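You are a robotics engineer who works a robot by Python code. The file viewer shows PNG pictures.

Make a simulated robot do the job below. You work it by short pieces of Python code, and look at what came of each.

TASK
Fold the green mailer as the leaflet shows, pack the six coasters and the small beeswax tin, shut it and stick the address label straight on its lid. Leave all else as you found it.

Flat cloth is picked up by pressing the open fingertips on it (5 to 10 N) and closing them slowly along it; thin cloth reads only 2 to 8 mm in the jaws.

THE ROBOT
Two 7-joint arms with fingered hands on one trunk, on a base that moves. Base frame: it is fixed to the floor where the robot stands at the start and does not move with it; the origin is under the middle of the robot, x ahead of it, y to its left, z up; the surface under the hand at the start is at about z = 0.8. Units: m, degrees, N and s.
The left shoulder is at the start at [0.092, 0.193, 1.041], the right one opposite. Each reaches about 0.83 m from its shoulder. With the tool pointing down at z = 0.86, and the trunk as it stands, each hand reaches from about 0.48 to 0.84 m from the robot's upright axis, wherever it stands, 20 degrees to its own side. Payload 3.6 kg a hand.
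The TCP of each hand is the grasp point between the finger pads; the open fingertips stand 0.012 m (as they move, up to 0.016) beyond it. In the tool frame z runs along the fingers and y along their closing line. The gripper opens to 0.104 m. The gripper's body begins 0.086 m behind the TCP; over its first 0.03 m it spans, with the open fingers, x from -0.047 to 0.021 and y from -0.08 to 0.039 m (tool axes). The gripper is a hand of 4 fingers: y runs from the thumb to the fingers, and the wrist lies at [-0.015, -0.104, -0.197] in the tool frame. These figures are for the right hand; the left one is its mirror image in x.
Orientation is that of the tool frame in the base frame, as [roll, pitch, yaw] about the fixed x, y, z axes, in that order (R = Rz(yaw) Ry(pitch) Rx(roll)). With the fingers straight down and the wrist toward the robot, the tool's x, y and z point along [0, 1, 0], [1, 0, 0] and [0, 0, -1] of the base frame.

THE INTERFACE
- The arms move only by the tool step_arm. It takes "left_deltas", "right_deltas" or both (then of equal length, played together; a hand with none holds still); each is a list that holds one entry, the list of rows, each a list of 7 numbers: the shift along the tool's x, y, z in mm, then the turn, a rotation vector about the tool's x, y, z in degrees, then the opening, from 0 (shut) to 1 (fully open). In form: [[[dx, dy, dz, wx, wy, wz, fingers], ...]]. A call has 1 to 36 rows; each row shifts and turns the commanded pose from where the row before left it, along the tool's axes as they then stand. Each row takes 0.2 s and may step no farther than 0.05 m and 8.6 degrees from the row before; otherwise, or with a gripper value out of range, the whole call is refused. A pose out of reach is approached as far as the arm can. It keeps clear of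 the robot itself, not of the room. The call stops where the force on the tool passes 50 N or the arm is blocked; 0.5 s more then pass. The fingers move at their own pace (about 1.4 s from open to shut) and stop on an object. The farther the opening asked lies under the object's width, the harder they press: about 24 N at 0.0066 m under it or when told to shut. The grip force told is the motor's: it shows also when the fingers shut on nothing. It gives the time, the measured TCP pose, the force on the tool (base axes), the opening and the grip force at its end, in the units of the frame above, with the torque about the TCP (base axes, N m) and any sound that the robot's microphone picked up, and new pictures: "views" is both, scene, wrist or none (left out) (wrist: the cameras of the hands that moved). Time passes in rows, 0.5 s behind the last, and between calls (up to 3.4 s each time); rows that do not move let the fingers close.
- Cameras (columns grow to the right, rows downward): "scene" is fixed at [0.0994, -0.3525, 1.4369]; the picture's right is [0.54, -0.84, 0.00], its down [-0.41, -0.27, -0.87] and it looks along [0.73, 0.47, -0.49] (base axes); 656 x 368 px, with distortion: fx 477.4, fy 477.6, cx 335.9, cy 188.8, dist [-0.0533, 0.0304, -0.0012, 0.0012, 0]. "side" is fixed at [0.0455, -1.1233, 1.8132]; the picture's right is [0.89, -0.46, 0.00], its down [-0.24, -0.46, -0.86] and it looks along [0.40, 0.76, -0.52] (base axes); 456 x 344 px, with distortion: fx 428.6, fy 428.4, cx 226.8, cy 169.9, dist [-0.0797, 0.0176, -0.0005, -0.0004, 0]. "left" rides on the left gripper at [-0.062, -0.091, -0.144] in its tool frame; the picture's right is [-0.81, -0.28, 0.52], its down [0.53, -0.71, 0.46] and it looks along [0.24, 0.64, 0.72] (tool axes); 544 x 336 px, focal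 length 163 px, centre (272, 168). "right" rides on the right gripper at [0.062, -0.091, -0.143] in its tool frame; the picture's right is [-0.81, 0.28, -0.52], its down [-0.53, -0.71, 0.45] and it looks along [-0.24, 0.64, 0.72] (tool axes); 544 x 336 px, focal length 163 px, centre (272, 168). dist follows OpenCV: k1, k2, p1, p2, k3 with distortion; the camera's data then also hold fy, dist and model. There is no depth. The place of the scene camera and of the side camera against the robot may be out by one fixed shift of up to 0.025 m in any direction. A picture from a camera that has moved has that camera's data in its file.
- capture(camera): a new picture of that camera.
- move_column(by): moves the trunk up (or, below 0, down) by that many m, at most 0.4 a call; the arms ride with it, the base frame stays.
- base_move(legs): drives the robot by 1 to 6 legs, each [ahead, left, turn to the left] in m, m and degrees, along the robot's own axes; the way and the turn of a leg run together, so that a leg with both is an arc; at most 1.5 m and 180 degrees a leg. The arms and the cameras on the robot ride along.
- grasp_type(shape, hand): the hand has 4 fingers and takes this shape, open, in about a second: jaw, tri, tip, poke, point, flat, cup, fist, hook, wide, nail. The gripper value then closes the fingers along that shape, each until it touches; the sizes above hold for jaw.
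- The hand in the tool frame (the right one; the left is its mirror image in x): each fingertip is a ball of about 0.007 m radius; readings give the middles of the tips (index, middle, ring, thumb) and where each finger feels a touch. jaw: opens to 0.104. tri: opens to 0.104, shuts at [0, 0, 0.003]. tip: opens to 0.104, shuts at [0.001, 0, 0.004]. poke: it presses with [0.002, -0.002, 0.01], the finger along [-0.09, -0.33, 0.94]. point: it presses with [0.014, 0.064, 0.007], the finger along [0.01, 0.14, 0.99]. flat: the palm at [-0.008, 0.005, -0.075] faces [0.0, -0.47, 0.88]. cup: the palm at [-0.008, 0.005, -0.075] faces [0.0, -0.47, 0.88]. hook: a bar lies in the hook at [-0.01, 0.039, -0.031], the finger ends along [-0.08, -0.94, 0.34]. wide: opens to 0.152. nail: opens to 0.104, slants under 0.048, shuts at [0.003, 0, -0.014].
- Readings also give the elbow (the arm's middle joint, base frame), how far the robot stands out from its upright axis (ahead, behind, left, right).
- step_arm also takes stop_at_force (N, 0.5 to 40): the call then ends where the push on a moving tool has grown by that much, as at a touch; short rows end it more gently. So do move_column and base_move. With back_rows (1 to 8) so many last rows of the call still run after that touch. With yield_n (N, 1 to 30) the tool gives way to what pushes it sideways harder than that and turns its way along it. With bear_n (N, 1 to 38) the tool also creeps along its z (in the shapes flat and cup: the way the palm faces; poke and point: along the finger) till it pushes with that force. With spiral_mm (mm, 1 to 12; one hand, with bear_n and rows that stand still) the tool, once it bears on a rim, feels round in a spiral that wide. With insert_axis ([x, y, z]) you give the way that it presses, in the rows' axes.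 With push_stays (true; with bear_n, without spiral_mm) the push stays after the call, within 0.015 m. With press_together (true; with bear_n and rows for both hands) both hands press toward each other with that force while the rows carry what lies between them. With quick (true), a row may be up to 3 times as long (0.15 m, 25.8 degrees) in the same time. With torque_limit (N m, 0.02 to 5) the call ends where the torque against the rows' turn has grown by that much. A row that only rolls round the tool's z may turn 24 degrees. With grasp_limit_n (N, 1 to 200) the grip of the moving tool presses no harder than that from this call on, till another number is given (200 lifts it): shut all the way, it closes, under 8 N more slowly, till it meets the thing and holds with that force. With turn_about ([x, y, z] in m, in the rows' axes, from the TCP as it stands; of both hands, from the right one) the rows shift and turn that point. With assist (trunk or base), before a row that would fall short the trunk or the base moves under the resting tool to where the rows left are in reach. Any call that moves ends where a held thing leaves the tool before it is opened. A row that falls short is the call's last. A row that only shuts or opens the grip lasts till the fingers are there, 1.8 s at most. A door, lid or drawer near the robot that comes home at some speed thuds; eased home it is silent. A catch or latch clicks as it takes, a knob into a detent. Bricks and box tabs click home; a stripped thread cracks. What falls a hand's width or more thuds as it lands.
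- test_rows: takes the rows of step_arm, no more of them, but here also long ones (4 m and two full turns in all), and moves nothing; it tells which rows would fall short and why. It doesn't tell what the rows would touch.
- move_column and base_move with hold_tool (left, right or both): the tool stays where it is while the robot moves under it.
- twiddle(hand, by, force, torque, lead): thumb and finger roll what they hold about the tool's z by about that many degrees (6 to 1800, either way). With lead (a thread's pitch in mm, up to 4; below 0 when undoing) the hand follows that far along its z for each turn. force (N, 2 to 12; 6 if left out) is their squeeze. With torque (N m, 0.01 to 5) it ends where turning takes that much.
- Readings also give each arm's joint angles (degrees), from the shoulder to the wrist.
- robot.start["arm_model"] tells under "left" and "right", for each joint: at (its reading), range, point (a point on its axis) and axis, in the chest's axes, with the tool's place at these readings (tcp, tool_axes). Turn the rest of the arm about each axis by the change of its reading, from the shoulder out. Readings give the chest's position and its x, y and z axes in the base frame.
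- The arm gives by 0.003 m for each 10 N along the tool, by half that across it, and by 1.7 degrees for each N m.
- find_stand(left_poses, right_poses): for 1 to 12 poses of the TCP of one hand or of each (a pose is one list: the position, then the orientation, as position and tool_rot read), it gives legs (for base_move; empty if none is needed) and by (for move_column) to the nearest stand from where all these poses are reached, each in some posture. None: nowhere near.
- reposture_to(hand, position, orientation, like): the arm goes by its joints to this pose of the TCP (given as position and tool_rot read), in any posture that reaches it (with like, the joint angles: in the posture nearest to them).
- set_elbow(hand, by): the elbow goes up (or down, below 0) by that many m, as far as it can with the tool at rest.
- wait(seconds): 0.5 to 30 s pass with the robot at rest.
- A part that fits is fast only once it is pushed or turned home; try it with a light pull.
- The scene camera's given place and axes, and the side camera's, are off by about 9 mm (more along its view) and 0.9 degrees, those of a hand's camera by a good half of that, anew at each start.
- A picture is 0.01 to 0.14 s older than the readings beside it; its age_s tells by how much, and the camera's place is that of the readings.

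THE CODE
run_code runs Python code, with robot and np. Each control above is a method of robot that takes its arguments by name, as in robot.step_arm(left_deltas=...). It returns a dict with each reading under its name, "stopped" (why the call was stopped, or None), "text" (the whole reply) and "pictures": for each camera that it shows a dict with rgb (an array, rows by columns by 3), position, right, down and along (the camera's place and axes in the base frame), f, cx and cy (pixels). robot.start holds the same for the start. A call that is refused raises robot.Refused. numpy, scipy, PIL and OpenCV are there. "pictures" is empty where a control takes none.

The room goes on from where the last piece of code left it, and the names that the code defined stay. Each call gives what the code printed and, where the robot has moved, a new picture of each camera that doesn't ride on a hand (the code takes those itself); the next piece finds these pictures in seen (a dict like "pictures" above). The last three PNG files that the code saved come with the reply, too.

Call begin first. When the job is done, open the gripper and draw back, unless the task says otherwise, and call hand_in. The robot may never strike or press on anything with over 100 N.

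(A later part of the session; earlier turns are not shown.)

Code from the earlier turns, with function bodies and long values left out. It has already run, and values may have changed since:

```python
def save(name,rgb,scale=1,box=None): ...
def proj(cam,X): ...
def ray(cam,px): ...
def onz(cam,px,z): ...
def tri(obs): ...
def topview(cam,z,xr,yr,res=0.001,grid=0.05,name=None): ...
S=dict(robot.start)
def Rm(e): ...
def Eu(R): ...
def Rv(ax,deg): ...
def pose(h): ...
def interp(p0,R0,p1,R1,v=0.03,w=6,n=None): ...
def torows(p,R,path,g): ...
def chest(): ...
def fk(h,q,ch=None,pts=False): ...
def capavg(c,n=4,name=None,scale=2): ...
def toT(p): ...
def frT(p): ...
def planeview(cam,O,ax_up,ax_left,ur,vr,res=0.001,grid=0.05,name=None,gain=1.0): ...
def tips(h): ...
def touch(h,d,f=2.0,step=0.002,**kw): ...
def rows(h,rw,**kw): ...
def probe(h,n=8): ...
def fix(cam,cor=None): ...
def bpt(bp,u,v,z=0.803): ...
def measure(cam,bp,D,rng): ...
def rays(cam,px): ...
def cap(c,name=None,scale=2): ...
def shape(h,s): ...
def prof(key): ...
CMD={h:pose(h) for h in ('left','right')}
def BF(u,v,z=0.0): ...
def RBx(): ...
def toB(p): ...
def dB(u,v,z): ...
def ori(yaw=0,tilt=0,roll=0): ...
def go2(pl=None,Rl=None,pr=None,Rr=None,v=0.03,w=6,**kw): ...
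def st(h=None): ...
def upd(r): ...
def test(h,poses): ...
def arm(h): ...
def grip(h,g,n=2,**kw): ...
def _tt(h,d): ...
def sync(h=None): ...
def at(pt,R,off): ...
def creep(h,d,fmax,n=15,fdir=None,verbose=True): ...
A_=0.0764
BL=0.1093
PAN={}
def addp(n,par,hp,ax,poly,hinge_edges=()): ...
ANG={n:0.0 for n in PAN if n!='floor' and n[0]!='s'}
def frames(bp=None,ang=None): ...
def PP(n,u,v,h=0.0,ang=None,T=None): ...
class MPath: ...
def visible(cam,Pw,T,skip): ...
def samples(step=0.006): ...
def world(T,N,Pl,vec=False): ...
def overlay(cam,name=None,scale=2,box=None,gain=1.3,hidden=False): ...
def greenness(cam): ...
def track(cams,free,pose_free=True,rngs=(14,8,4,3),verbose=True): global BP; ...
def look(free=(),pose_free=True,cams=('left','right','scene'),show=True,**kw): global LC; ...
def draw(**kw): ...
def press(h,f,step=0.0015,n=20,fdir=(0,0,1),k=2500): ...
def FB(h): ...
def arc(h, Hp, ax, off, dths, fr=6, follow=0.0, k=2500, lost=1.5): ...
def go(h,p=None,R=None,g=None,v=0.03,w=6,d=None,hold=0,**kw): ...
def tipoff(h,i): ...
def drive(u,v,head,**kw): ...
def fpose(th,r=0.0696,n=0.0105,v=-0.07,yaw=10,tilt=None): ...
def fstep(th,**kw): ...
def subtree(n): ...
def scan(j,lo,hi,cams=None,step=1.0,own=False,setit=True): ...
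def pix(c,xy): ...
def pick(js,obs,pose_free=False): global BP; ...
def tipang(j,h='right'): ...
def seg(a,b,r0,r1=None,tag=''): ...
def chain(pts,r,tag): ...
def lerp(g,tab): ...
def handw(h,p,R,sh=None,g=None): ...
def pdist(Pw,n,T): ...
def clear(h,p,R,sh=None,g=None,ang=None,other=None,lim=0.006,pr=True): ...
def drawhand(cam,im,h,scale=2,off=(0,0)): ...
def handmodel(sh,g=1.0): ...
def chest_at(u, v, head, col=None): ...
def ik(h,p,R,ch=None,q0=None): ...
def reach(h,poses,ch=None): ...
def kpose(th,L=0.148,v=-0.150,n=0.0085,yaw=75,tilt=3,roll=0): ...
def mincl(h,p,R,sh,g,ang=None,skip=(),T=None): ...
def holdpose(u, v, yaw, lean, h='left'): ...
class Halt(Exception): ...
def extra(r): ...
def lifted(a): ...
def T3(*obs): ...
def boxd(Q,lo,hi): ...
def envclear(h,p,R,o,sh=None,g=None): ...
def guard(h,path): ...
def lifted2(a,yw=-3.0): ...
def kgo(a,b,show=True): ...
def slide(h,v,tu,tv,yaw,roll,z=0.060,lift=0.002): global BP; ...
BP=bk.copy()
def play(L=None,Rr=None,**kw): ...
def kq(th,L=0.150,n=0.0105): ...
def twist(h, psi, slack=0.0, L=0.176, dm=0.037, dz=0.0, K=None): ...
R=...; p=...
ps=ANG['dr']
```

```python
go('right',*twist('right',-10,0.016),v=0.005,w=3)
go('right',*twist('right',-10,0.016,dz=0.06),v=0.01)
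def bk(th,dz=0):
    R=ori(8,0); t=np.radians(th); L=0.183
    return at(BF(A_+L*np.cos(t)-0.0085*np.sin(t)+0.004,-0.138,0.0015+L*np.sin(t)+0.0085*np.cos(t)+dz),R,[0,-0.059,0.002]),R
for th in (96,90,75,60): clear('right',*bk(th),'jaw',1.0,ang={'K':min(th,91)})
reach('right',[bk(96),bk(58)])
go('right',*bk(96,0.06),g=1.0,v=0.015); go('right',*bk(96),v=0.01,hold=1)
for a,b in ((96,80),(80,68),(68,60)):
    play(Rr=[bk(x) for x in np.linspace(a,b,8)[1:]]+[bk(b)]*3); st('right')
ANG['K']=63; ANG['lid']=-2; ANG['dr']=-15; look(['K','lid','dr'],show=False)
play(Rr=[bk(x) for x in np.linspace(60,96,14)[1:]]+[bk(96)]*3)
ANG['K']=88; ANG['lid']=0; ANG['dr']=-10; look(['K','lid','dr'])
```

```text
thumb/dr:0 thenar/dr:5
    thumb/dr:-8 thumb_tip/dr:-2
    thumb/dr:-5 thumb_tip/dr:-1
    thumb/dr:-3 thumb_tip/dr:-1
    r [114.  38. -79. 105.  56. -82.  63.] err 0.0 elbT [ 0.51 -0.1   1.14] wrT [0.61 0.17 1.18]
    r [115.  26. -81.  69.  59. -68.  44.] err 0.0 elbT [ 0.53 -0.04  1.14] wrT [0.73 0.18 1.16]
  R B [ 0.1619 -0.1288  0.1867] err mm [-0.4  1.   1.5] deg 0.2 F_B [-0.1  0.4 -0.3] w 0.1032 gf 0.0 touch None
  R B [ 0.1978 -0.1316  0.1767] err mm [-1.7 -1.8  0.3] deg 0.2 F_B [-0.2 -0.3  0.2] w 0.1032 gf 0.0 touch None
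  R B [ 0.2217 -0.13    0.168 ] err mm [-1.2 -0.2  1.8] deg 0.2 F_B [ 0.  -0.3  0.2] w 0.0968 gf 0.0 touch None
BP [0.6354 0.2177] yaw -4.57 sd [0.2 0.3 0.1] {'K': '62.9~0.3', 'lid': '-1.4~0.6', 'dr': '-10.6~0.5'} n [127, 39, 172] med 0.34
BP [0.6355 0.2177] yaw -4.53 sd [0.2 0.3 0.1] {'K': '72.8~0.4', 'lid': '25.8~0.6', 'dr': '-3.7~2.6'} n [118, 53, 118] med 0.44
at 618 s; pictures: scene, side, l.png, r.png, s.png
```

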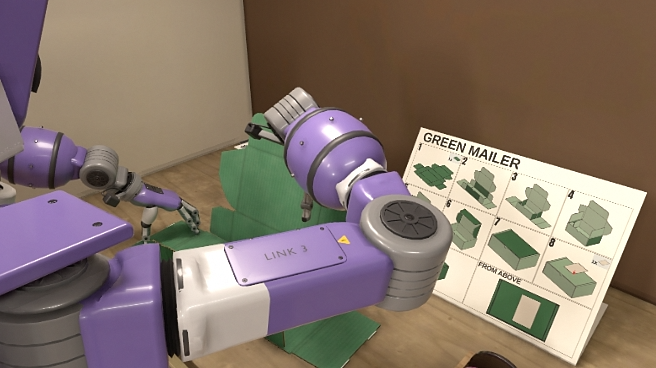

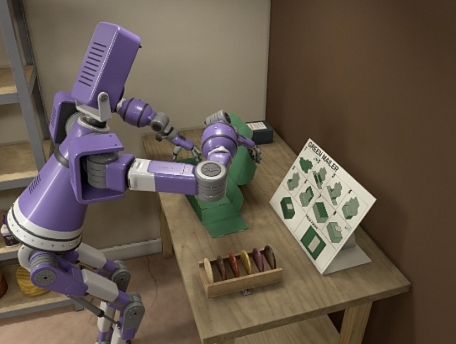

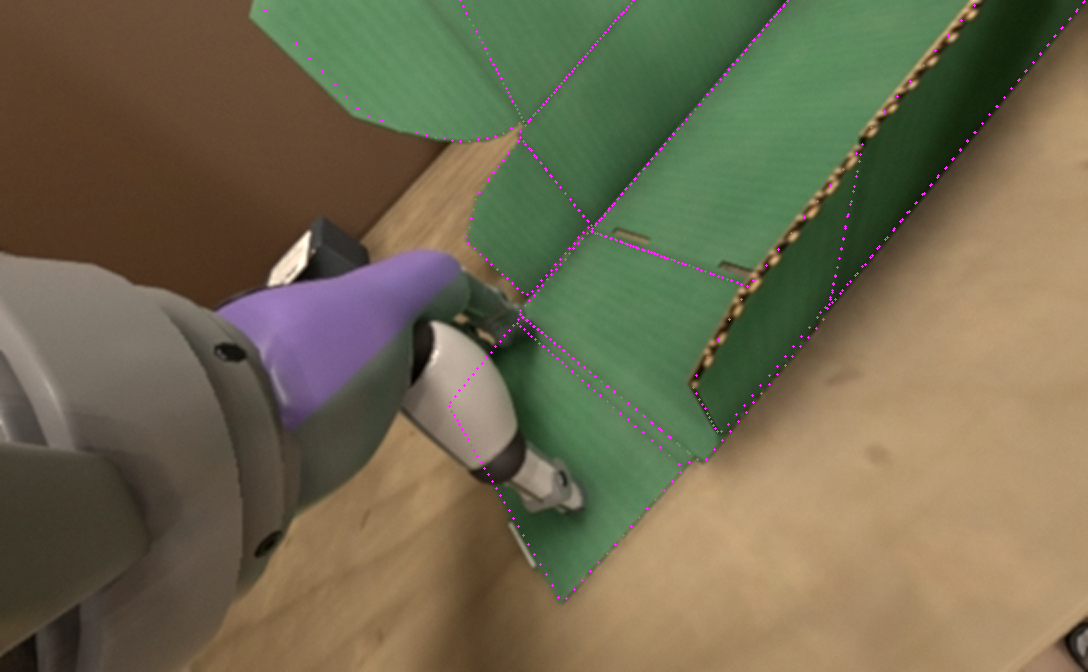

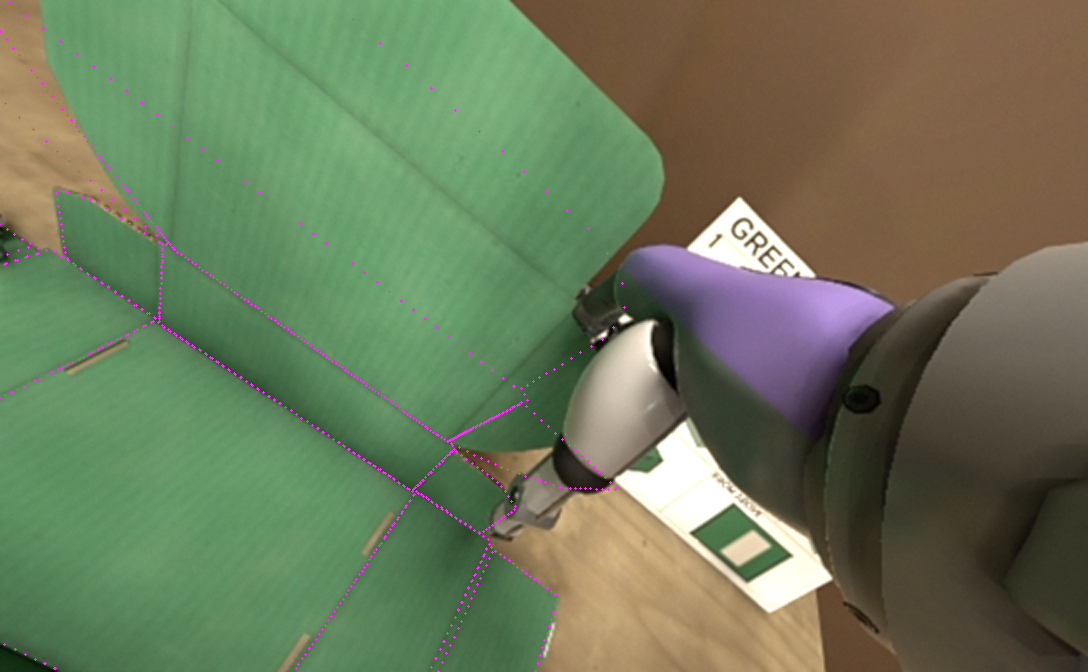

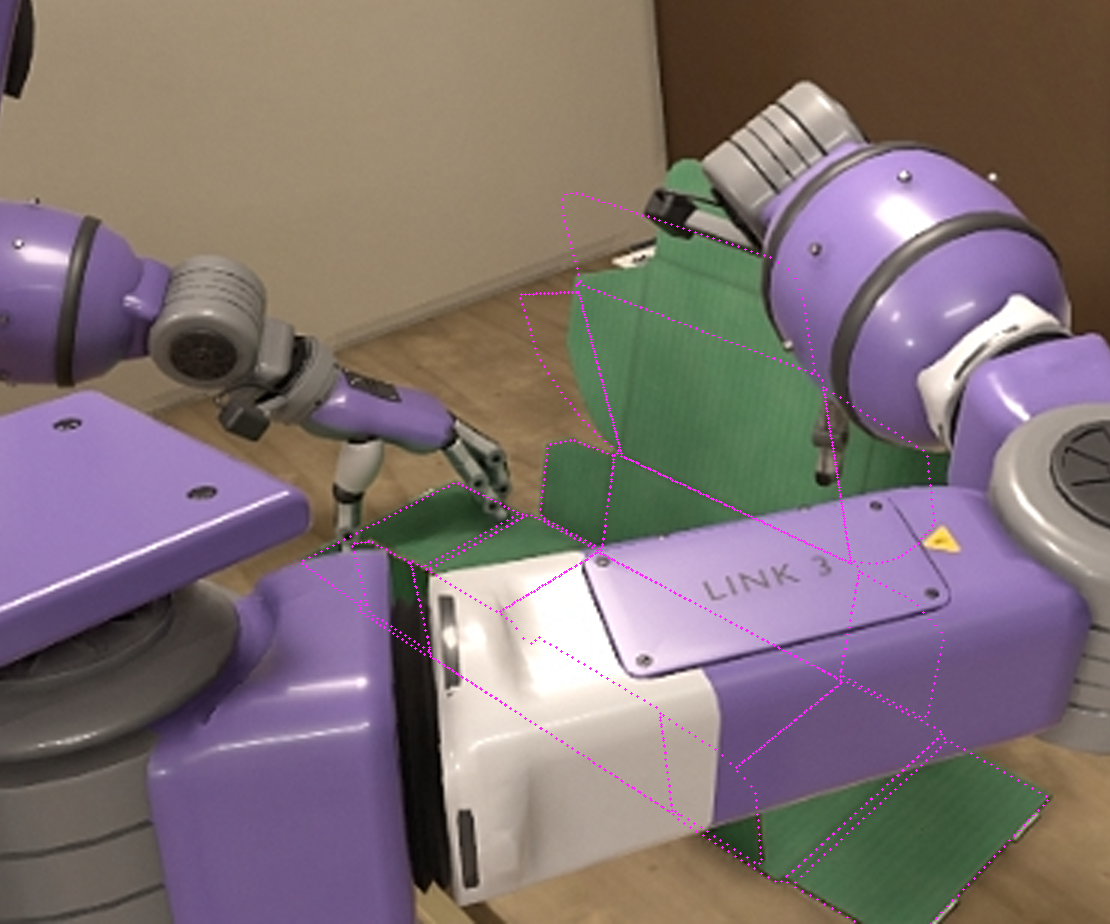

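```python
ANG['K']=71; ANG['lid']=0; ANG['dr']=-10
print(ANG, BP)
look(None)
st()
```

```text
{'F': 89.497888833943, 'K': 71, 'lid': 0, 'tuck': 0.0, 'eFl': 0, 'eKl': 0.0, 'dl': 0.0, 'ol': 0.0, 'il': 0.0, 'eFr': 0, 'eKr': 0.0, 'dr': -10, 'or': 0.0, 'ir': 0.0} [ 0.6355  0.2177 -0.0791]
  L B [0.0042 0.2329 0.0141] err mm [3.3 0.6 9.5] deg 1.3 F_B [-0.6  0.5  3.2] w 0.0917 gf 0.0 touch [None, None, None, [-0.0029, -0.0578, 0.0086]]
  R B [ 0.1123 -0.1313  0.1845] err mm [ 1.1 -1.5 -0.1] deg 0.4 F_B [ 0.6 -1.4  1.6] w 0.0963 gf 0.0 touch [[0.0147, 0.0396, -0.0348], None, None, None]
at 621 s; pictures: l.png, r.png, s.png
```

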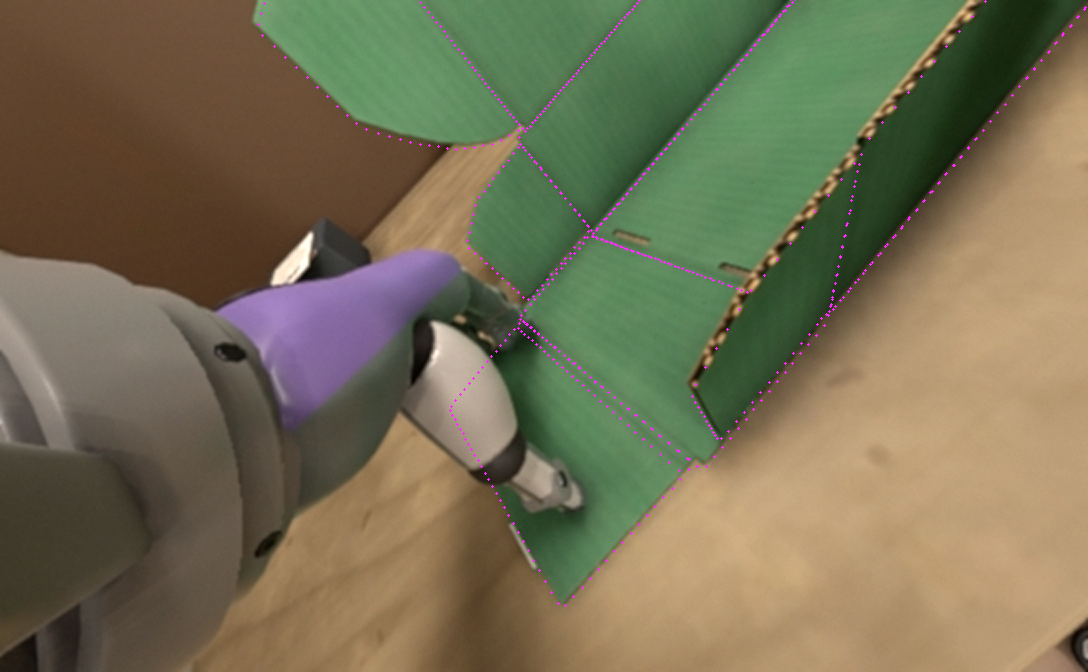

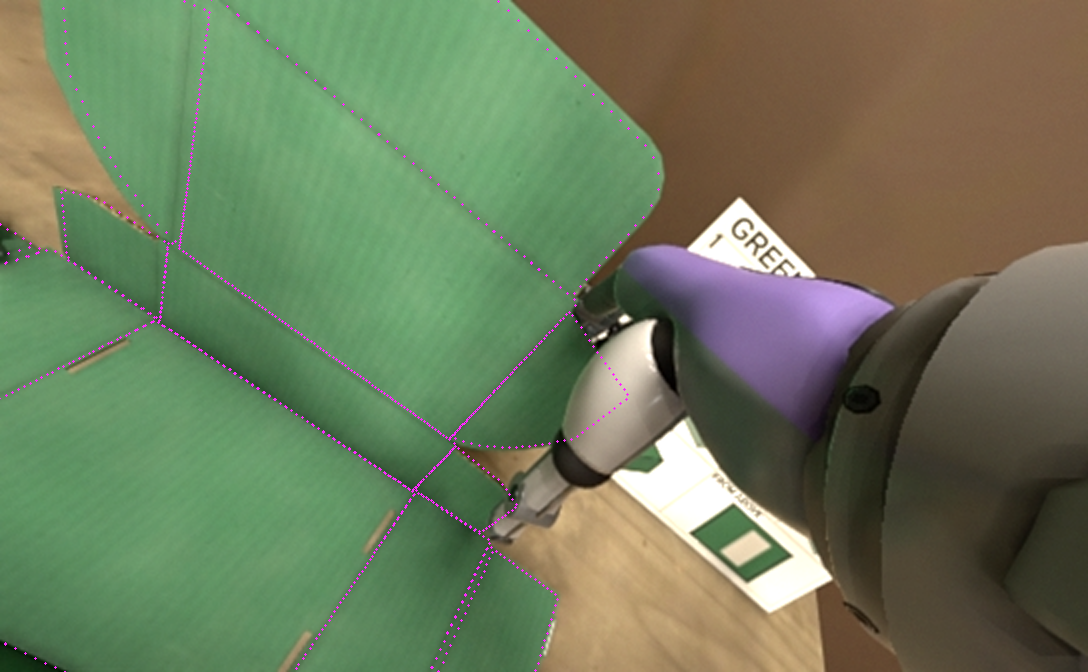

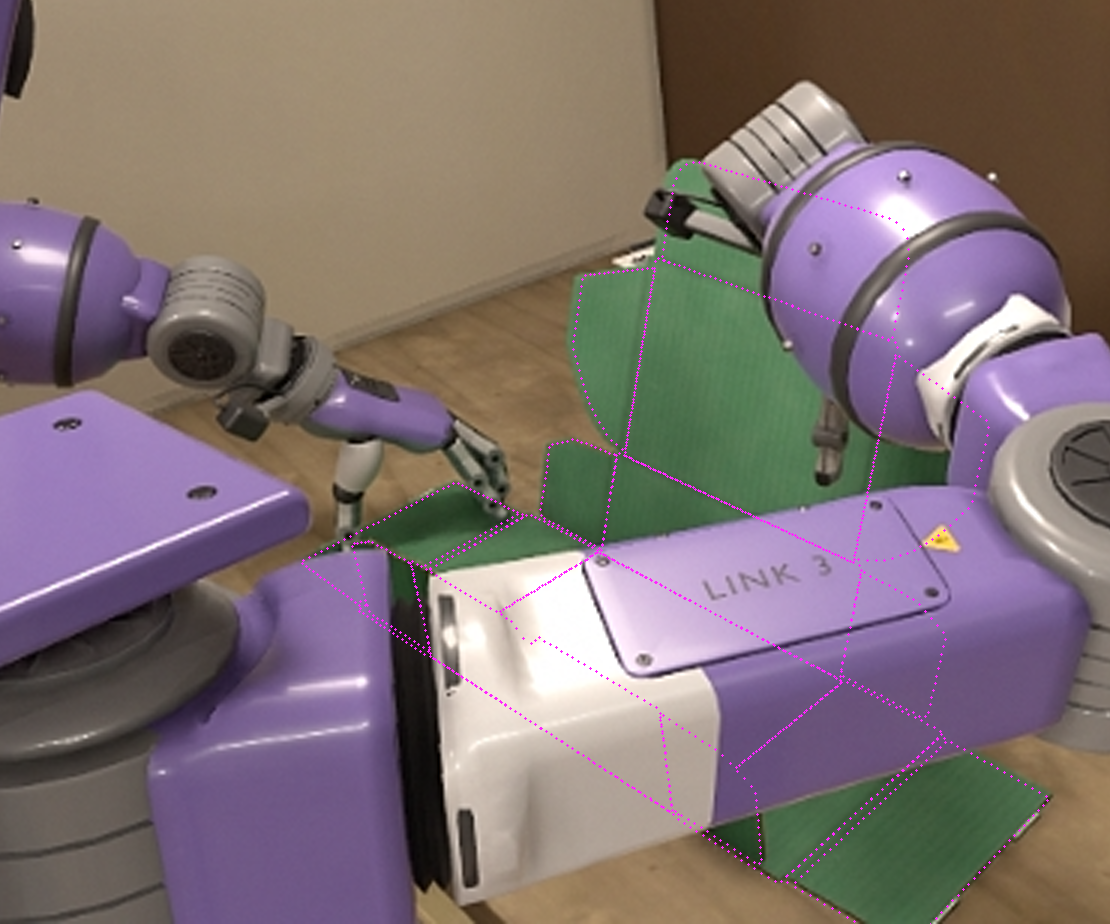

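```python
print(S['text'][-1800:])
look(['K','lid','dr'],False,show=False); print(ANG)
```

```text
time: 617.4
left_position: [0.658, 0.4495, 0.8141]
left_tool_rot: [178.7, -0.2, 63.3]
left_wrist_force: [0.4, 0.4, 3.7]
left_mean force: [-0.58, 0.54, 3.15]
left_ft_torque: [0.08, 0.15, -0.02]
left_gripper_width: 0.0917
left_finger_force: 0.0
left_shape: jaw
left_fingertips: [[-0.0062, 0.0562, 0.0036], [0.0107, 0.057, 0.0047], [0.0269, 0.0568, -0.0006], [-0.0008, -0.0544, 0.0017]]
left_touch: [-, -, -, [-0.0029, -0.0578, 0.0086]]
left_joint angles: [99.8, 71.9, -94.1, 108.0, 63.1, -33.8, 20.7]
left_elbow: [0.3388, 0.6554, 1.1106]
right_position: [0.737, 0.0779, 0.9845]
right_tool_rot: [179.8, -0.2, 93.2]
right_wrist_force: [0.4, -0.6, 0.6]
right_mean force: [0.46, -1.46, 1.59]
right_ft_torque: [0.05, -0.04, -0.06]
right_gripper_width: 0.0963
right_finger_force: 0.0
right_shape: jaw
right_fingertips: [[0.0048, 0.0566, 0.0026], [-0.0113, 0.0594, 0.0039], [-0.0278, 0.0598, 0.0003], [-0.0001, -0.0592, 0.0015]]
right_touch: [[0.0147, 0.0396, -0.0348], -, -, -]
right_joint angles: [112.8, 38.1, -76.3, 103.8, 54.9, -82.0, 60.9]
right_elbow: [0.4849, -0.186, 1.1315]
right joints allow a turn about the tool's z of: [130.0, -130.0]
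trunk travel left (down, up): [-0.386, 0.15]
robot x, y, heading: [0.1505, 0.1769, -0.0]
stands out: [0.662, 0.262, 0.546, 0.432]
chest position: [0.2042, 0.1753, 1.1644]
chest axes: [[0.8728, 0.0002, -0.4882], [-0.0001, 1.0, 0.0002], [0.4882, -0.0001, 0.8728]]
stops so far: 1
BP [0.6355 0.2177] yaw -4.53 sd [31.6 31.6 31.6] {'K': '72.8~0.2', 'lid': '0.2~0.6', 'dr': '-13.6~1.9'} n [127, 78, 135] med 0.50
{'F': 89.497888833943, 'K': 72.84755960864615, 'lid': 0.20885830025644656, 'tuck': 0.0, 'eFl': 0, 'eKl': 0.0, 'dl': 0.0, 'ol': 0.0, 'il': 0.0, 'eFr': 0, 'eKr': 0.0, 'dr': -13.61213437584225, 'or': 0.0, 'ir': 0.0}
at 623 s; pictures: none, as the robot has not moved
```

```python
print(toB(CMD['left'][0])); sync('left'); print(toB(CMD['left'][0]))
go('left',hold=3); st('left')
press('left',16)
def kf(K,l,tilt):
    R=ori(8,tilt); a=np.radians(K); b=np.radians(K+l)
    return at(BF(A_+0.081*np.cos(a)+0.149*np.cos(b)+0.003,-0.114,0.0015+0.081*np.sin(a)+0.149*np.sin(b)),R,[0.0147,0.0396,-0.0348]),R
for K,l,t in [(73,0,0),(85,8,0),(95,14,8),(105,16,16),(112,17,22)]:
    p,R=kf(K,l,t); print(K,toB(p),ik('right',p,R)[0].round(0),ik('right',p,R)[1]); clear('right',p,R,ang={'K':K,'lid':l,'dr':-3},other=handw('left',*CMD['left']))
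```

```text
[0.0008 0.2322 0.0046]
[0.0044 0.232  0.0128]
  L B [0.0044 0.2328 0.0142] err mm [-0.1  0.8  1.4] deg 0.2 F_B [0.6 0.5 2.4] w 0.0895 gf 0.0 touch [None, [0.008, 0.0596, 0.0125], None, [-0.0047, -0.0582, 0.0095]]
  L B [0.0058 0.2315 0.0118] err mm [ 1.3 -0.5  6.8] deg 0.2 F_B [-1.5  0.2 15.6] w 0.0893 gf 0.2 touch [None, [0.008, 0.058, 0.0111], None, [-0.0051, -0.0606, 0.0089]]
73 [ 0.1095 -0.1341  0.1867] [115.  39. -78. 104.  56. -81.  61.] 0.0003665102238020702
    
85 [ 0.0415 -0.1341  0.1962] [115.  43. -77. 120.  57. -89.  70.] 0.0002553023292555304
    
95 [-0.0082 -0.1333  0.1831] [111.  46. -79. 137.  45. -93.  82.] 0.00021099373040722413
    index/dr:6
105 [-0.0445 -0.1325  0.1631] [  98.   40.  -71.  141.   36. -107.   81.] 19.26934551023235
    index/dr:2 index_tip/dr:3 middle/dr:4 middle_tip/dr:4 ring/dr:5
112 [-0.0661 -0.1319  0.1453] [ 112.   33.  -93.  141.   36. -112.   99.] 36.55001784848717
    index/dr:1 middle/dr:2 index_tip/dr:2 middle_tip/dr:2 ring/dr:3 ring_tip/dr:4 index/lid:5 index_tip/lid:6
at 630 s; pictures: scene, side
```

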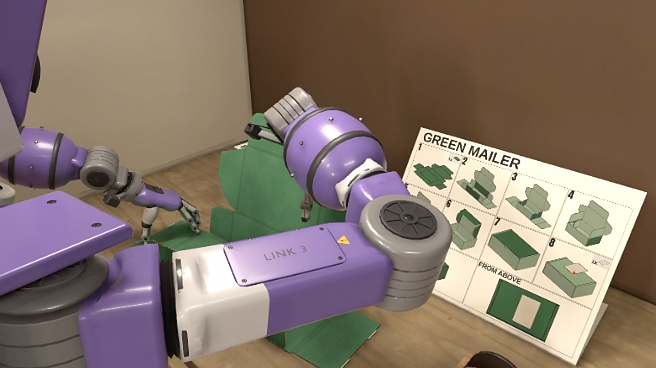

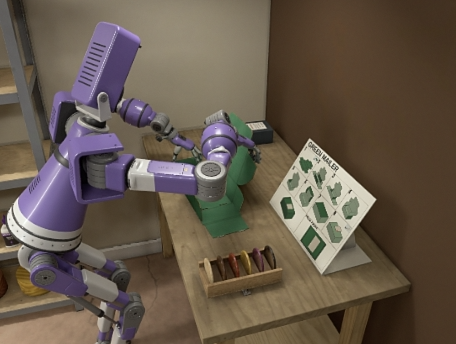

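```python
def kf2(K,l,tilt=0,yaw=8,L=0.112,v=-0.119):
    R=ori(yaw,tilt); a=np.radians(K); b=np.radians(K+l); n=0.0085
    return at(BF(A_+0.081*np.cos(a)+L*np.cos(b)+n*np.sin(b),v,0.0015+0.081*np.sin(a)+L*np.sin(b)-n*np.cos(b)),R,[0.006,0.059,0.003]),R
for K,l,t,y in [(85,8,0,8),(95,12,0,8),(105,14,0,14),(112,15,0,20),(116,15,0,20),(112,15,0,14)]:
    p,R=kf2(K,l,t,y); print(K,toB(p),ik('right',p,R)[0].round(0),ik('right',p,R)[1]); clear('right',p,R,ang={'K':K,'lid':l,'dr':-3},other=handw('left',*CMD['left']))
for K,l,t in [(85,8,0),(95,12,0)]: print(toB(kf(K,l,t)[0]))
```

```text
85 [ 0.0285 -0.1332  0.1975] [115.  43. -77. 123.  57. -90.  72.] 0.00025261091003656326
    index/dr:-2 index_tip/dr:-1 middle/dr:1 middle_tip/dr:1 ring/dr:2 index/lid:3 ring_tip/dr:3 index_tip/lid:5
95 [-0.0129 -0.1332  0.1948] [115.  45. -76. 131.  58. -94.  79.] 0.00024644867615638617
    index/dr:-1 middle/dr:0 index_tip/dr:0 middle_tip/dr:1 ring/dr:2 ring_tip/dr:3 index/lid:4 index_tip/lid:5
105 [-0.0472 -0.1391  0.1848] [113.  49. -77. 139.  58. -91.  77.] 0.0002825291827446515
    index/dr:-1 index_tip/dr:0 middle/dr:1 middle_tip/dr:2 index/lid:4 index_tip/lid:5 ring/dr:5
112 [-0.0679 -0.1448  0.1742] [111.  52. -76. 141.  60. -88.  71.] 5.769768968942983
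    index/dr:-1 index_tip/dr:0 middle/dr:2 middle_tip/dr:3 index/lid:4 index_tip/lid:5
116 [-0.0796 -0.1448  0.1674] [110.  51. -75. 141.  62. -89.  71.] 11.298732607492752
    index/dr:-1 index_tip/dr:0 middle/dr:2 middle_tip/dr:2 index/lid:4 index_tip/lid:5
112 [-0.0704 -0.1391  0.1742] [111.  47. -76. 141.  59. -95.  79.] 6.496113222019547
    index/dr:-1 index_tip/dr:0 middle/dr:1 middle_tip/dr:1 index/lid:4 index_tip/lid:5 ring/dr:5
[ 0.0415 -0.1341  0.1962]
[-0.0084 -0.1341  0.1899]
at 630 s; pictures: none, as the robot has not moved
```

```python
for K,l,t,y in [(112,15,0,32),(116,15,0,32),(116,15,0,40)]:
    p,R=kf2(K,l,t,y); print(K,toB(p),ik('right',p,R)[0].round(0),ik('right',p,R)[1]); clear('right',p,R,ang={'K':K,'lid':l,'dr':-3},other=handw('left',*CMD['left']))
sync('right')
def kf3(K): return kf2(K,np.interp(K,[73,100,112],[0,13,15]),0,np.interp(K,[85,100,114],[8,18,36]))
go('right',*kf(79,4,0),v=0.01); go('right',*kf3(86),v=0.01)
play(Rr=[kf3(k) for k in np.arange(87.5,100.1,1.25)]+[kf3(100)]*3); st()
ANG.update(K=100,lid=12,dr=-3); look(['K','lid','dr'],False)
```

```text
112 [-0.0614 -0.1554  0.1742] [112.  59. -77. 141.  63. -75.  56.] 0.16970766297088122
    index/dr:-1 index_tip/dr:0 index/lid:4 index_tip/lid:5 middle/dr:5 middle_tip/dr:5
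116 [-0.073  -0.1554  0.1674] [110.  59. -76. 141.  64. -76.  55.] 5.824228185048855
    index/dr:-1 index_tip/dr:0 index/lid:4 middle/dr:4 index_tip/lid:5 middle_tip/dr:5
116 [-0.0675 -0.1615  0.1674] [111.  63. -78. 141.  66. -69.  45.] 0.0008287387261598522
    index/dr:-1 index_tip/dr:0 index/lid:4 index_tip/lid:5 middle/dr:6
  L B [0.0059 0.2307 0.0126] err mm [ 1.5 -1.3  7.6] deg 0.4 F_B [-0.6 -0.5 15.2] w 0.091 gf 0.1 touch [None, [0.0098, 0.0591, 0.0115], None, [-0.0039, -0.0617, 0.0083]]
  R B [-0.0276 -0.1433  0.1911] err mm [ 0.2 -0.4  0.4] deg 0.3 F_B [ 0.8 -0.1  0.2] w 0.096 gf 0.0 touch [[0.0063, 0.0459, 0.0075], None, None, None]
BP [0.6355 0.2177] yaw -4.53 sd [31.6 31.6 31.6] {'K': '107.4~0.3', 'lid': '4.5~0.4', 'dr': '-17.0~3.3'} n [120, 254, 97] med 0.43
at 641 s; pictures: scene, side, l.png, r.png, s.png
```

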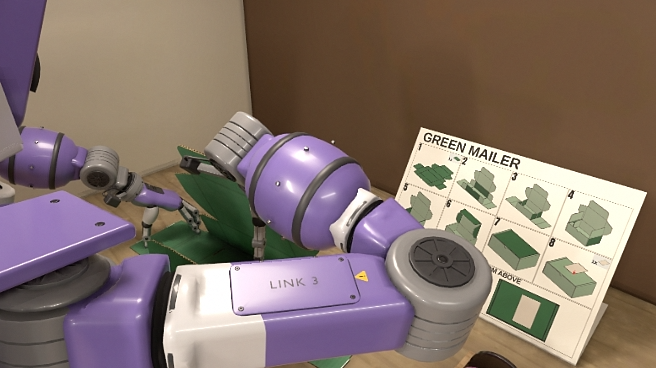

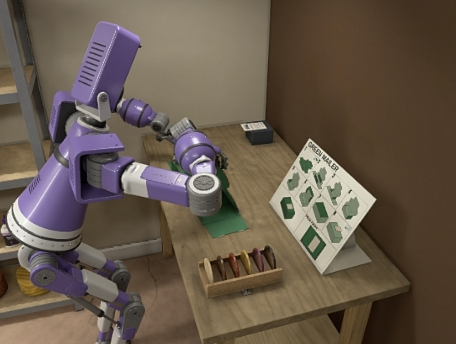

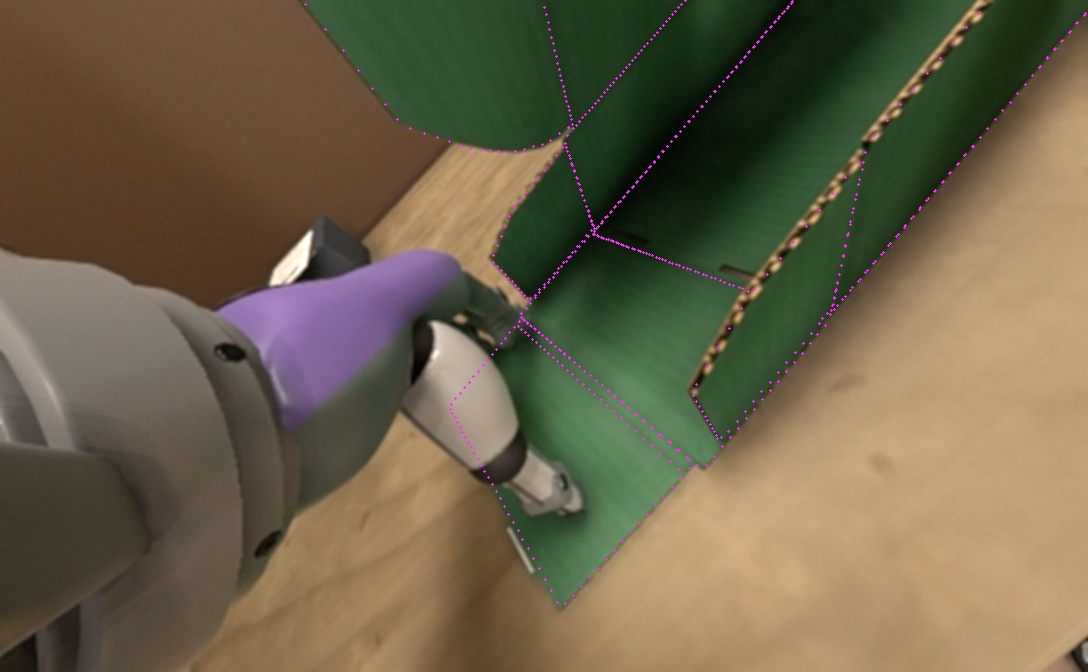

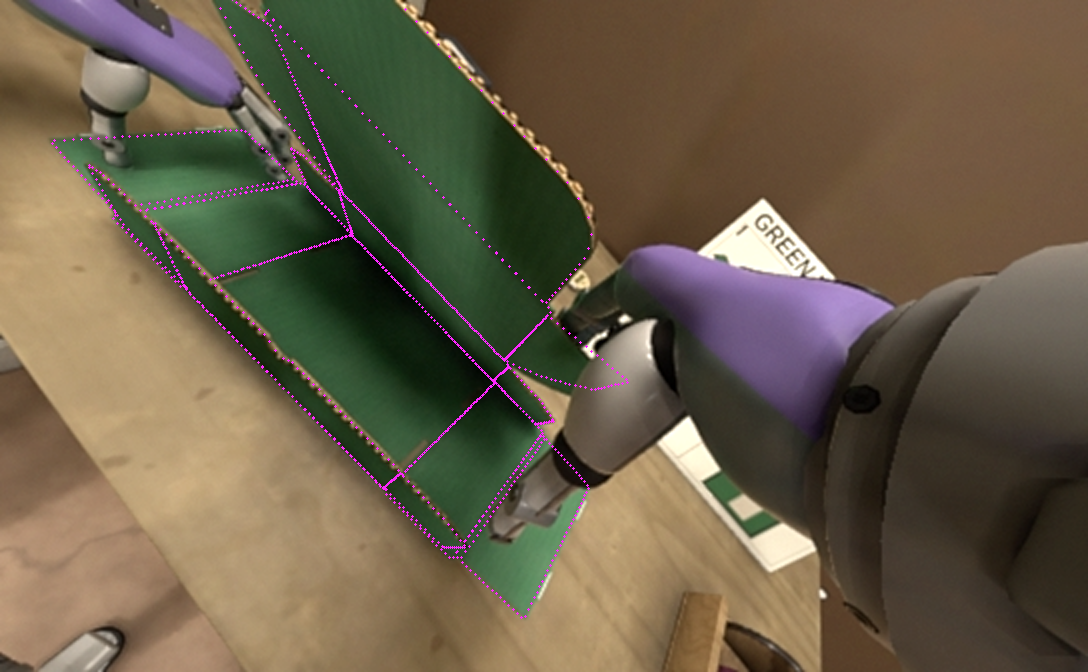

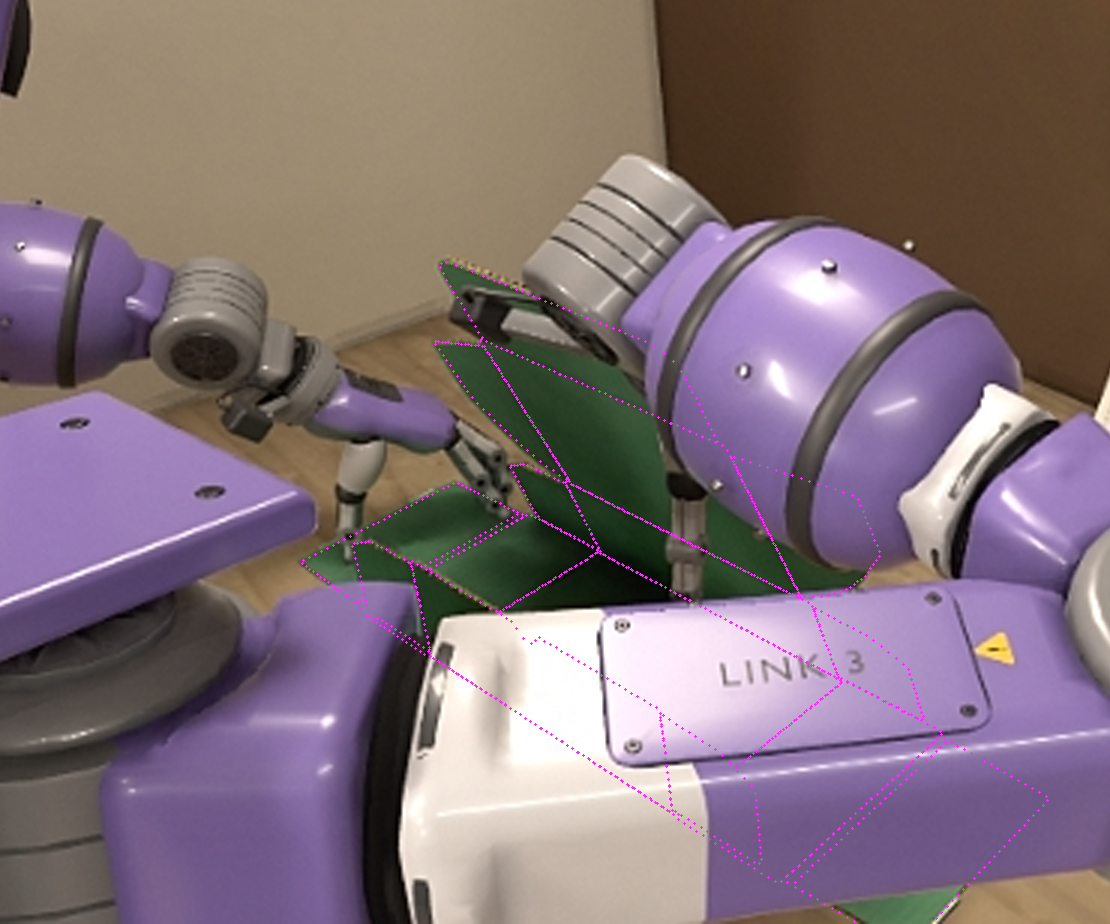

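```python
play(Rr=[kf3(k) for k in np.arange(98,85.9,-2)]); go('right',*kf(74,0,0),v=0.012,hold=3); st()
ANG.update(K=80,lid=0,dr=-10); look(['K','lid','dr'],False,show=False)
```

```text
L B [0.0061 0.2306 0.0127] err mm [ 1.7 -1.4  7.7] deg 0.3 F_B [-0.4 -1.6 15.1] w 0.0911 gf 0.0 touch [None, [0.0086, 0.0594, 0.0117], None, [-0.0041, -0.0618, 0.0083]]
  R B [ 0.1056 -0.1348  0.1887] err mm [-0.  -0.7  0.9] deg 0.3 F_B [ 0.   0.1 -0.2] w 0.0966 gf 0.2 touch None
BP [0.6355 0.2177] yaw -4.53 sd [31.6 31.6 31.6] {'K': '82.1~0.2', 'lid': '1.9~0.5', 'dr': '-9.5~1.6'} n [125, 66, 145] med 0.40
at 648 s; pictures: scene, side
```

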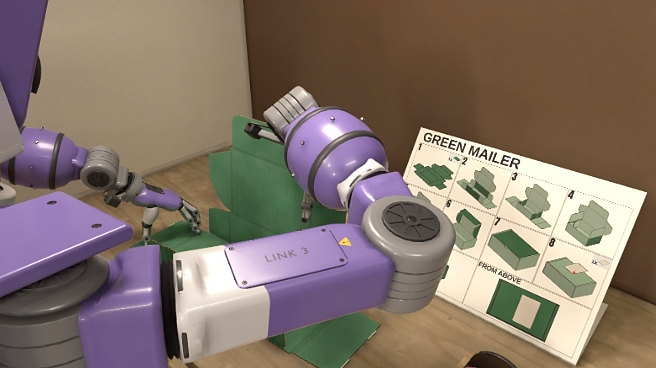

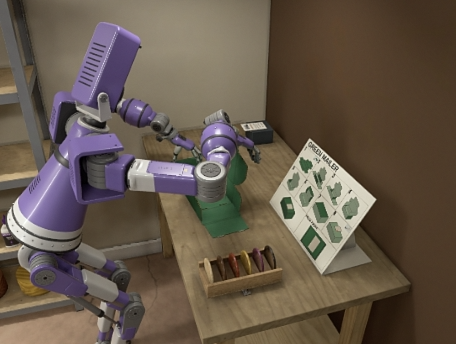

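```python
go('right',*kf(79,4,0),v=0.012); go('right',*kf3(86),v=0.012)
play(Rr=[kf3(k) for k in np.arange(88,104.6,1.5)]+[kf3(104.6)]*3); st()
ANG.update(K=112,lid=5,dr=-10); look(['K','lid'],False,show=False)
play(Rr=[kf3(k) for k in np.arange(102,85.9,-2)]); go('right',*kf(77,0,0),v=0.012,hold=3); st()
ANG.update(K=86,lid=1,dr=-10); look(['K','lid','dr'],False,show=False)
```

```text
L B [0.0063 0.2307 0.0126] err mm [ 1.9 -1.3  7.6] deg 0.4 F_B [ 0.1 -0.1 15. ] w 0.0904 gf 0.0 touch [None, [0.0084, 0.0594, 0.012], None, [-0.0046, -0.0617, 0.0084]]
  R B [-0.0402 -0.1471  0.1866] err mm [1.1 1.3 1.1] deg 0.3 F_B [0.6 0.3 0.4] w 0.0959 gf 0.0 touch [[0.0068, 0.0437, 0.0082], None, None, None]
BP [0.6355 0.2177] yaw -4.53 sd [31.6 31.6 31.6] {'K': '113.4~0.3', 'lid': '4.5~0.5'} n [119, 247, 90] med 0.40
  L B [0.0064 0.2313 0.0125] err mm [ 2.  -0.7  7.5] deg 0.3 F_B [ 0.1 -0.9 15.3] w 0.0913 gf 0.1 touch [None, [0.0088, 0.0587, 0.0111], None, [-0.004, -0.0608, 0.009]]
  R B [ 0.0948 -0.1342  0.1927] err mm [ 0.9 -0.1  1.9] deg 0.1 F_B [-0.3  0.3  0.1] w 0.0965 gf 0.0 touch None
BP [0.6355 0.2177] yaw -4.53 sd [31.6 31.6 31.6] {'K': '84.3~0.2', 'lid': '2.0~0.5', 'dr': '-10.3~1.7'} n [122, 75, 146] med 0.44
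at 663 s; pictures: scene, side
```

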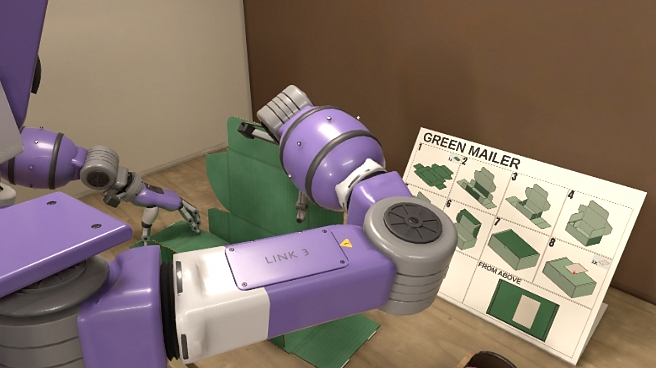

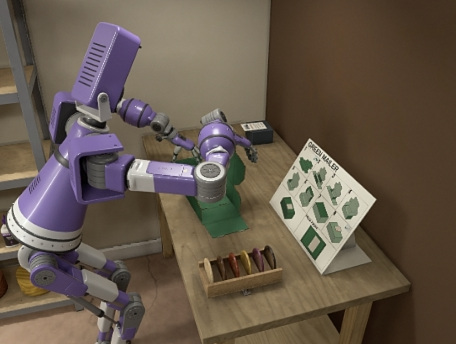

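```python
go('right',*kf(79,4,0),v=0.012); go('right',*kf3(86),v=0.012)
play(Rr=[kf3(k) for k in np.arange(88,107.5,1.5)]+[kf3(107.5)]*3); st('right')
ANG.update(K=116,lid=5,dr=-10); look(['K','lid'],False,show=False)
play(Rr=[kf3(k) for k in np.arange(105,85.9,-2)]); go('right',*kf(78,0,0),v=0.012,hold=3); st()
ANG.update(K=86,lid=1,dr=-10); look(['K','lid','dr'],False,show=False)
for n,p in PAN.items(): print(n,{k:(np.round(v,4).tolist() if not isinstance(v,str) and v is not None else v) for k,v in p.items() if k in('par','hp','ax','poly')})
print(PAN['eFr'].keys())
```

```text
R B [-0.0477 -0.151   0.1823] err mm [1.5 0.7 0.8] deg 0.3 F_B [ 0.8 -0.3  0.6] w 0.0966 gf 0.1 touch [[0.0068, 0.046, 0.0081], None, None, None]
BP [0.6355 0.2177] yaw -4.53 sd [31.6 31.6 31.6] {'K': '115.3~0.4', 'lid': '4.9~0.5'} n [120, 249, 94] med 0.56
  L B [0.0062 0.231  0.0126] err mm [ 1.8 -1.   7.6] deg 0.4 F_B [-0.  -0.1 14.8] w 0.0911 gf 0.0 touch [None, [0.008, 0.0593, 0.0117], None, [-0.004, -0.0624, 0.0092]]
  R B [ 0.0895 -0.1331  0.1932] err mm [-0.5  0.9  1.5] deg 0.3 F_B [0.1 0.  0.3] w 0.0983 gf 0.0 touch None
BP [0.6355 0.2177] yaw -4.53 sd [31.6 31.6 31.6] {'K': '87.8~0.3', 'lid': '1.9~0.4', 'dr': '-8.6~1.7'} n [124, 68, 140] med 0.41
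floor {'par': None, 'hp': [0.0, 0.0, 0.0], 'ax': [0.0, 1.0, 0.0], 'poly': [[-0.0764, -0.1202, 0.0], [0.0764, -0.1202, 0.0], [0.0764, 0.1202, 0.0], [-0.0764, 0.1202, 0.0]]}
F {'par': 'floor', 'hp': [-0.0764, 0.0, 0.0], 'ax': [0.0, 1.0, 0.0], 'poly': [[-0.0764, -0.117, 0.0], [-0.1573, -0.117, 0.0], [-0.1573, -0.0105, 0.0], [-0.15, -0.0075, 0.0], [-0.147, 0.0, 0.0], [-0.15, 0.0075, 0.0], [-0.1573, 0.0105, 0.0], [-0.1573, 0.117, 0.0], [-0.0764, 0.117, 0.0]]}
K {'par': 'floor', 'hp': [0.0764, 0.0, 0.0], 'ax': [0.0, -1.0, 0.0], 'poly': [[0.0764, -0.117, 0.0], [0.1573, -0.117, 0.0], [0.1573, 0.117, 0.0], [0.0764, 0.117, 0.0]]}
lid {'par': 'K', 'hp': [0.1573, 0.0, 0.0], 'ax': [0.0, -1.0, 0.0], 'poly': [[0.1573, -0.1093, 0.0], [0.3064, -0.1093, 0.0], [0.3064, 0.1093, 0.0], [0.1573, 0.1093, 0.0]]}
tuck {'par': 'lid', 'hp': [0.3064, 0.0, 0.0], 'ax': [0.0, -1.0, 0.0], 'poly': [[0.3064, -0.104, 0.0], [0.362, -0.104, 0.0], [0.375, -0.099, 0.0], [0.3806, -0.086, 0.0], [0.3806, 0.086, 0.0], [0.375, 0.099, 0.0], [0.362, 0.104, 0.0], [0.3064, 0.104, 0.0]]}
eFl {'par': 'F', 'hp': [0.0, 0.117, 0.0], 'ax': [1.0, 0.0, 0.0], 'poly': [[-0.08, 0.117, 0.0], [-0.08, 0.186, 0.0], [-0.083, 0.189, 0.0], [-0.139, 0.189, 0.0], [-0.152, 0.163, 0.0], [-0.1545, 0.117, 0.0]]}
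eKl {'par': 'K', 'hp': [0.0, 0.117, 0.0], 'ax': [1.0, 0.0, 0.0], 'poly': [[0.08, 0.117, 0.0], [0.08, 0.186, 0.0], [0.083, 0.189, 0.0], [0.139, 0.189, 0.0], [0.152, 0.163, 0.0], [0.1545, 0.117, 0.0]]}
dl {'par': 'lid', 'hp': [0.0, 0.1093, 0.0], 'ax': [1.0, 0.0, 0.0], 'poly': [[0.16, 0.1093, 0.0], [0.165, 0.128, 0.0], [0.178, 0.148, 0.0], [0.197, 0.165, 0.0], [0.221, 0.1804, 0.0], [0.275, 0.1804, 0.0], [0.299, 0.1093, 0.0]]}
ol {'par': 'floor', 'hp': [0.0, 0.1202, 0.0], 'ax': [1.0, 0.0, 0.0], 'poly': [[-0.0777, 0.1202, 0.0], [-0.0777, 0.2025, 0.0], [0.0777, 0.2025, 0.0], [0.0777, 0.1202, 0.0]]}
sl {'par': 'ol', 'hp': [0.0, 0.2025, 0.0], 'ax': [1.0, 0.0, 0.0], 'poly': [[-0.0737, 0.2025, 0.0], [-0.0735, 0.2088, 0.0], [0.0735, 0.2088, 0.0], [0.0737, 0.2025, 0.0]]}
il {'par': 'sl', 'hp': [0.0, 0.2088, 0.0], 'ax': [1.0, 0.0, 0.0], 'poly': [[-0.0735, 0.2088, 0.0], [-0.0707, 0.2866, 0.0], [0.0707, 0.2866, 0.0], [0.0735, 0.2088, 0.0]]}
eFr {'par': 'F', 'hp': [0.0, -0.117, 0.0], 'ax': [-1.0, 0.0, 0.0], 'poly': [[-0.08, -0.117, 0.0], [-0.08, -0.186, 0.0], [-0.083, -0.189, 0.0], [-0.139, -0.189, 0.0], [-0.152, -0.163, 0.0], [-0.1545, -0.117, 0.0]]}
eKr {'par': 'K', 'hp': [0.0, -0.117, 0.0], 'ax': [-1.0, 0.0, 0.0], 'poly': [[0.08, -0.117, 0.0], [0.08, -0.186, 0.0], [0.083, -0.189, 0.0], [0.139, -0.189, 0.0], [0.152, -0.163, 0.0], [0.1545, -0.117, 0.0]]}
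dr {'par': 'lid', 'hp': [0.0, -0.1093, 0.0], 'ax': [-1.0, 0.0, 0.0], 'poly': [[0.16, -0.1093, 0.0], [0.165, -0.128, 0.0], [0.178, -0.148, 0.0], [0.197, -0.165, 0.0], [0.221, -0.1804, 0.0], [0.275, -0.1804, 0.0], [0.299, -0.1093, 0.0]]}
or {'par': 'floor', 'hp': [0.0, -0.1202, 0.0], 'ax': [-1.0, 0.0, 0.0], 'poly': [[-0.0777, -0.1202, 0.0], [-0.0777, -0.2025, 0.0], [0.0777, -0.2025, 0.0], [0.0777, -0.1202, 0.0]]}
sr {'par': 'or', 'hp': [0.0, -0.2025, 0.0], 'ax': [-1.0, 0.0, 0.0], 'poly': [[-0.0737, -0.2025, 0.0], [-0.0735, -0.2088, 0.0], [0.0735, -0.2088, 0.0], [0.0737, -0.2025, 0.0]]}
ir {'par': 'sr', 'hp': [0.0, -0.2088, 0.0], 'ax': [-1.0, 0.0, 0.0], 'poly': [[-0.0735, -0.2088, 0.0], [-0.0707, -0.2866, 0.0], [0.0707, -0.2866, 0.0], [0.0735, -0.2088, 0.0]]}
dict_keys(['par', 'hp', 'ax', 'poly'])
at 678 s; pictures: scene, side
```

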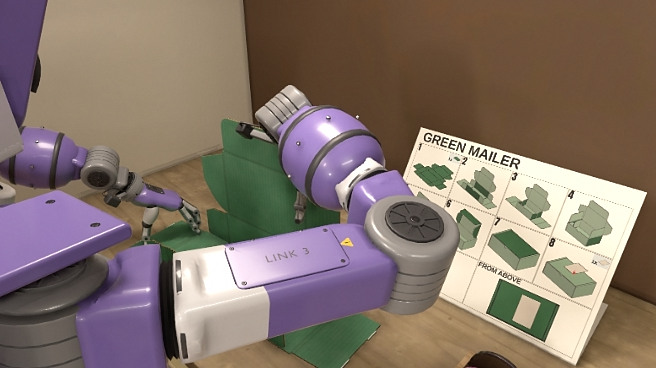

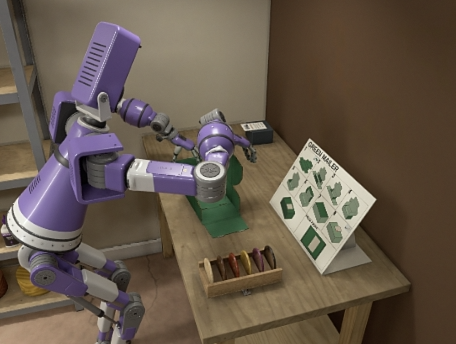

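```python
go('right',d=dB(0.0,-0.10,0.0) if False else RBx()@np.array([0,-0.10,0.0]),v=0.02); st('right')
```

```text
R B [ 0.0909 -0.235   0.1932] err mm [ 0.8 -1.   1.5] deg 0.4 F_B [ 0.8 -0.1 -0.2] w 0.0983 gf 0.1 touch None
at 681 s; pictures: scene, side
```

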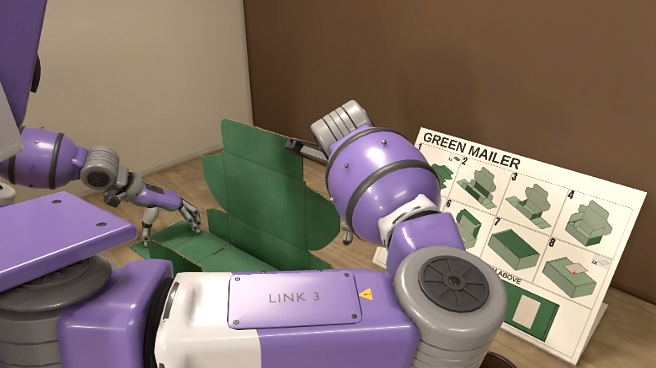

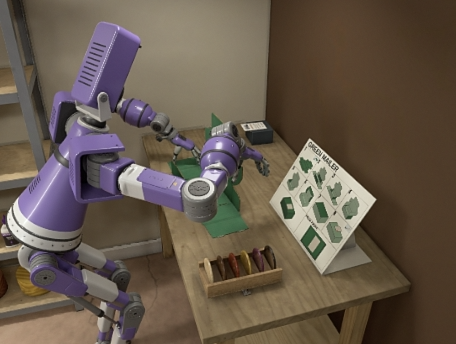

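```python
go('right',BF(0.03,-0.27,0.20),ori(45,0),v=0.02)
shape('right','point'); print(S['right_fingertips'])
look(None)
```

```text
[[0.0135, 0.0638, 0.0013], [-0.0089, -0.0073, -0.0533], [-0.0254, -0.0101, -0.059], [0.0187, 0.0343, -0.0273]]
at 688 s; pictures: scene, side, l.png, r.png, s.png
```

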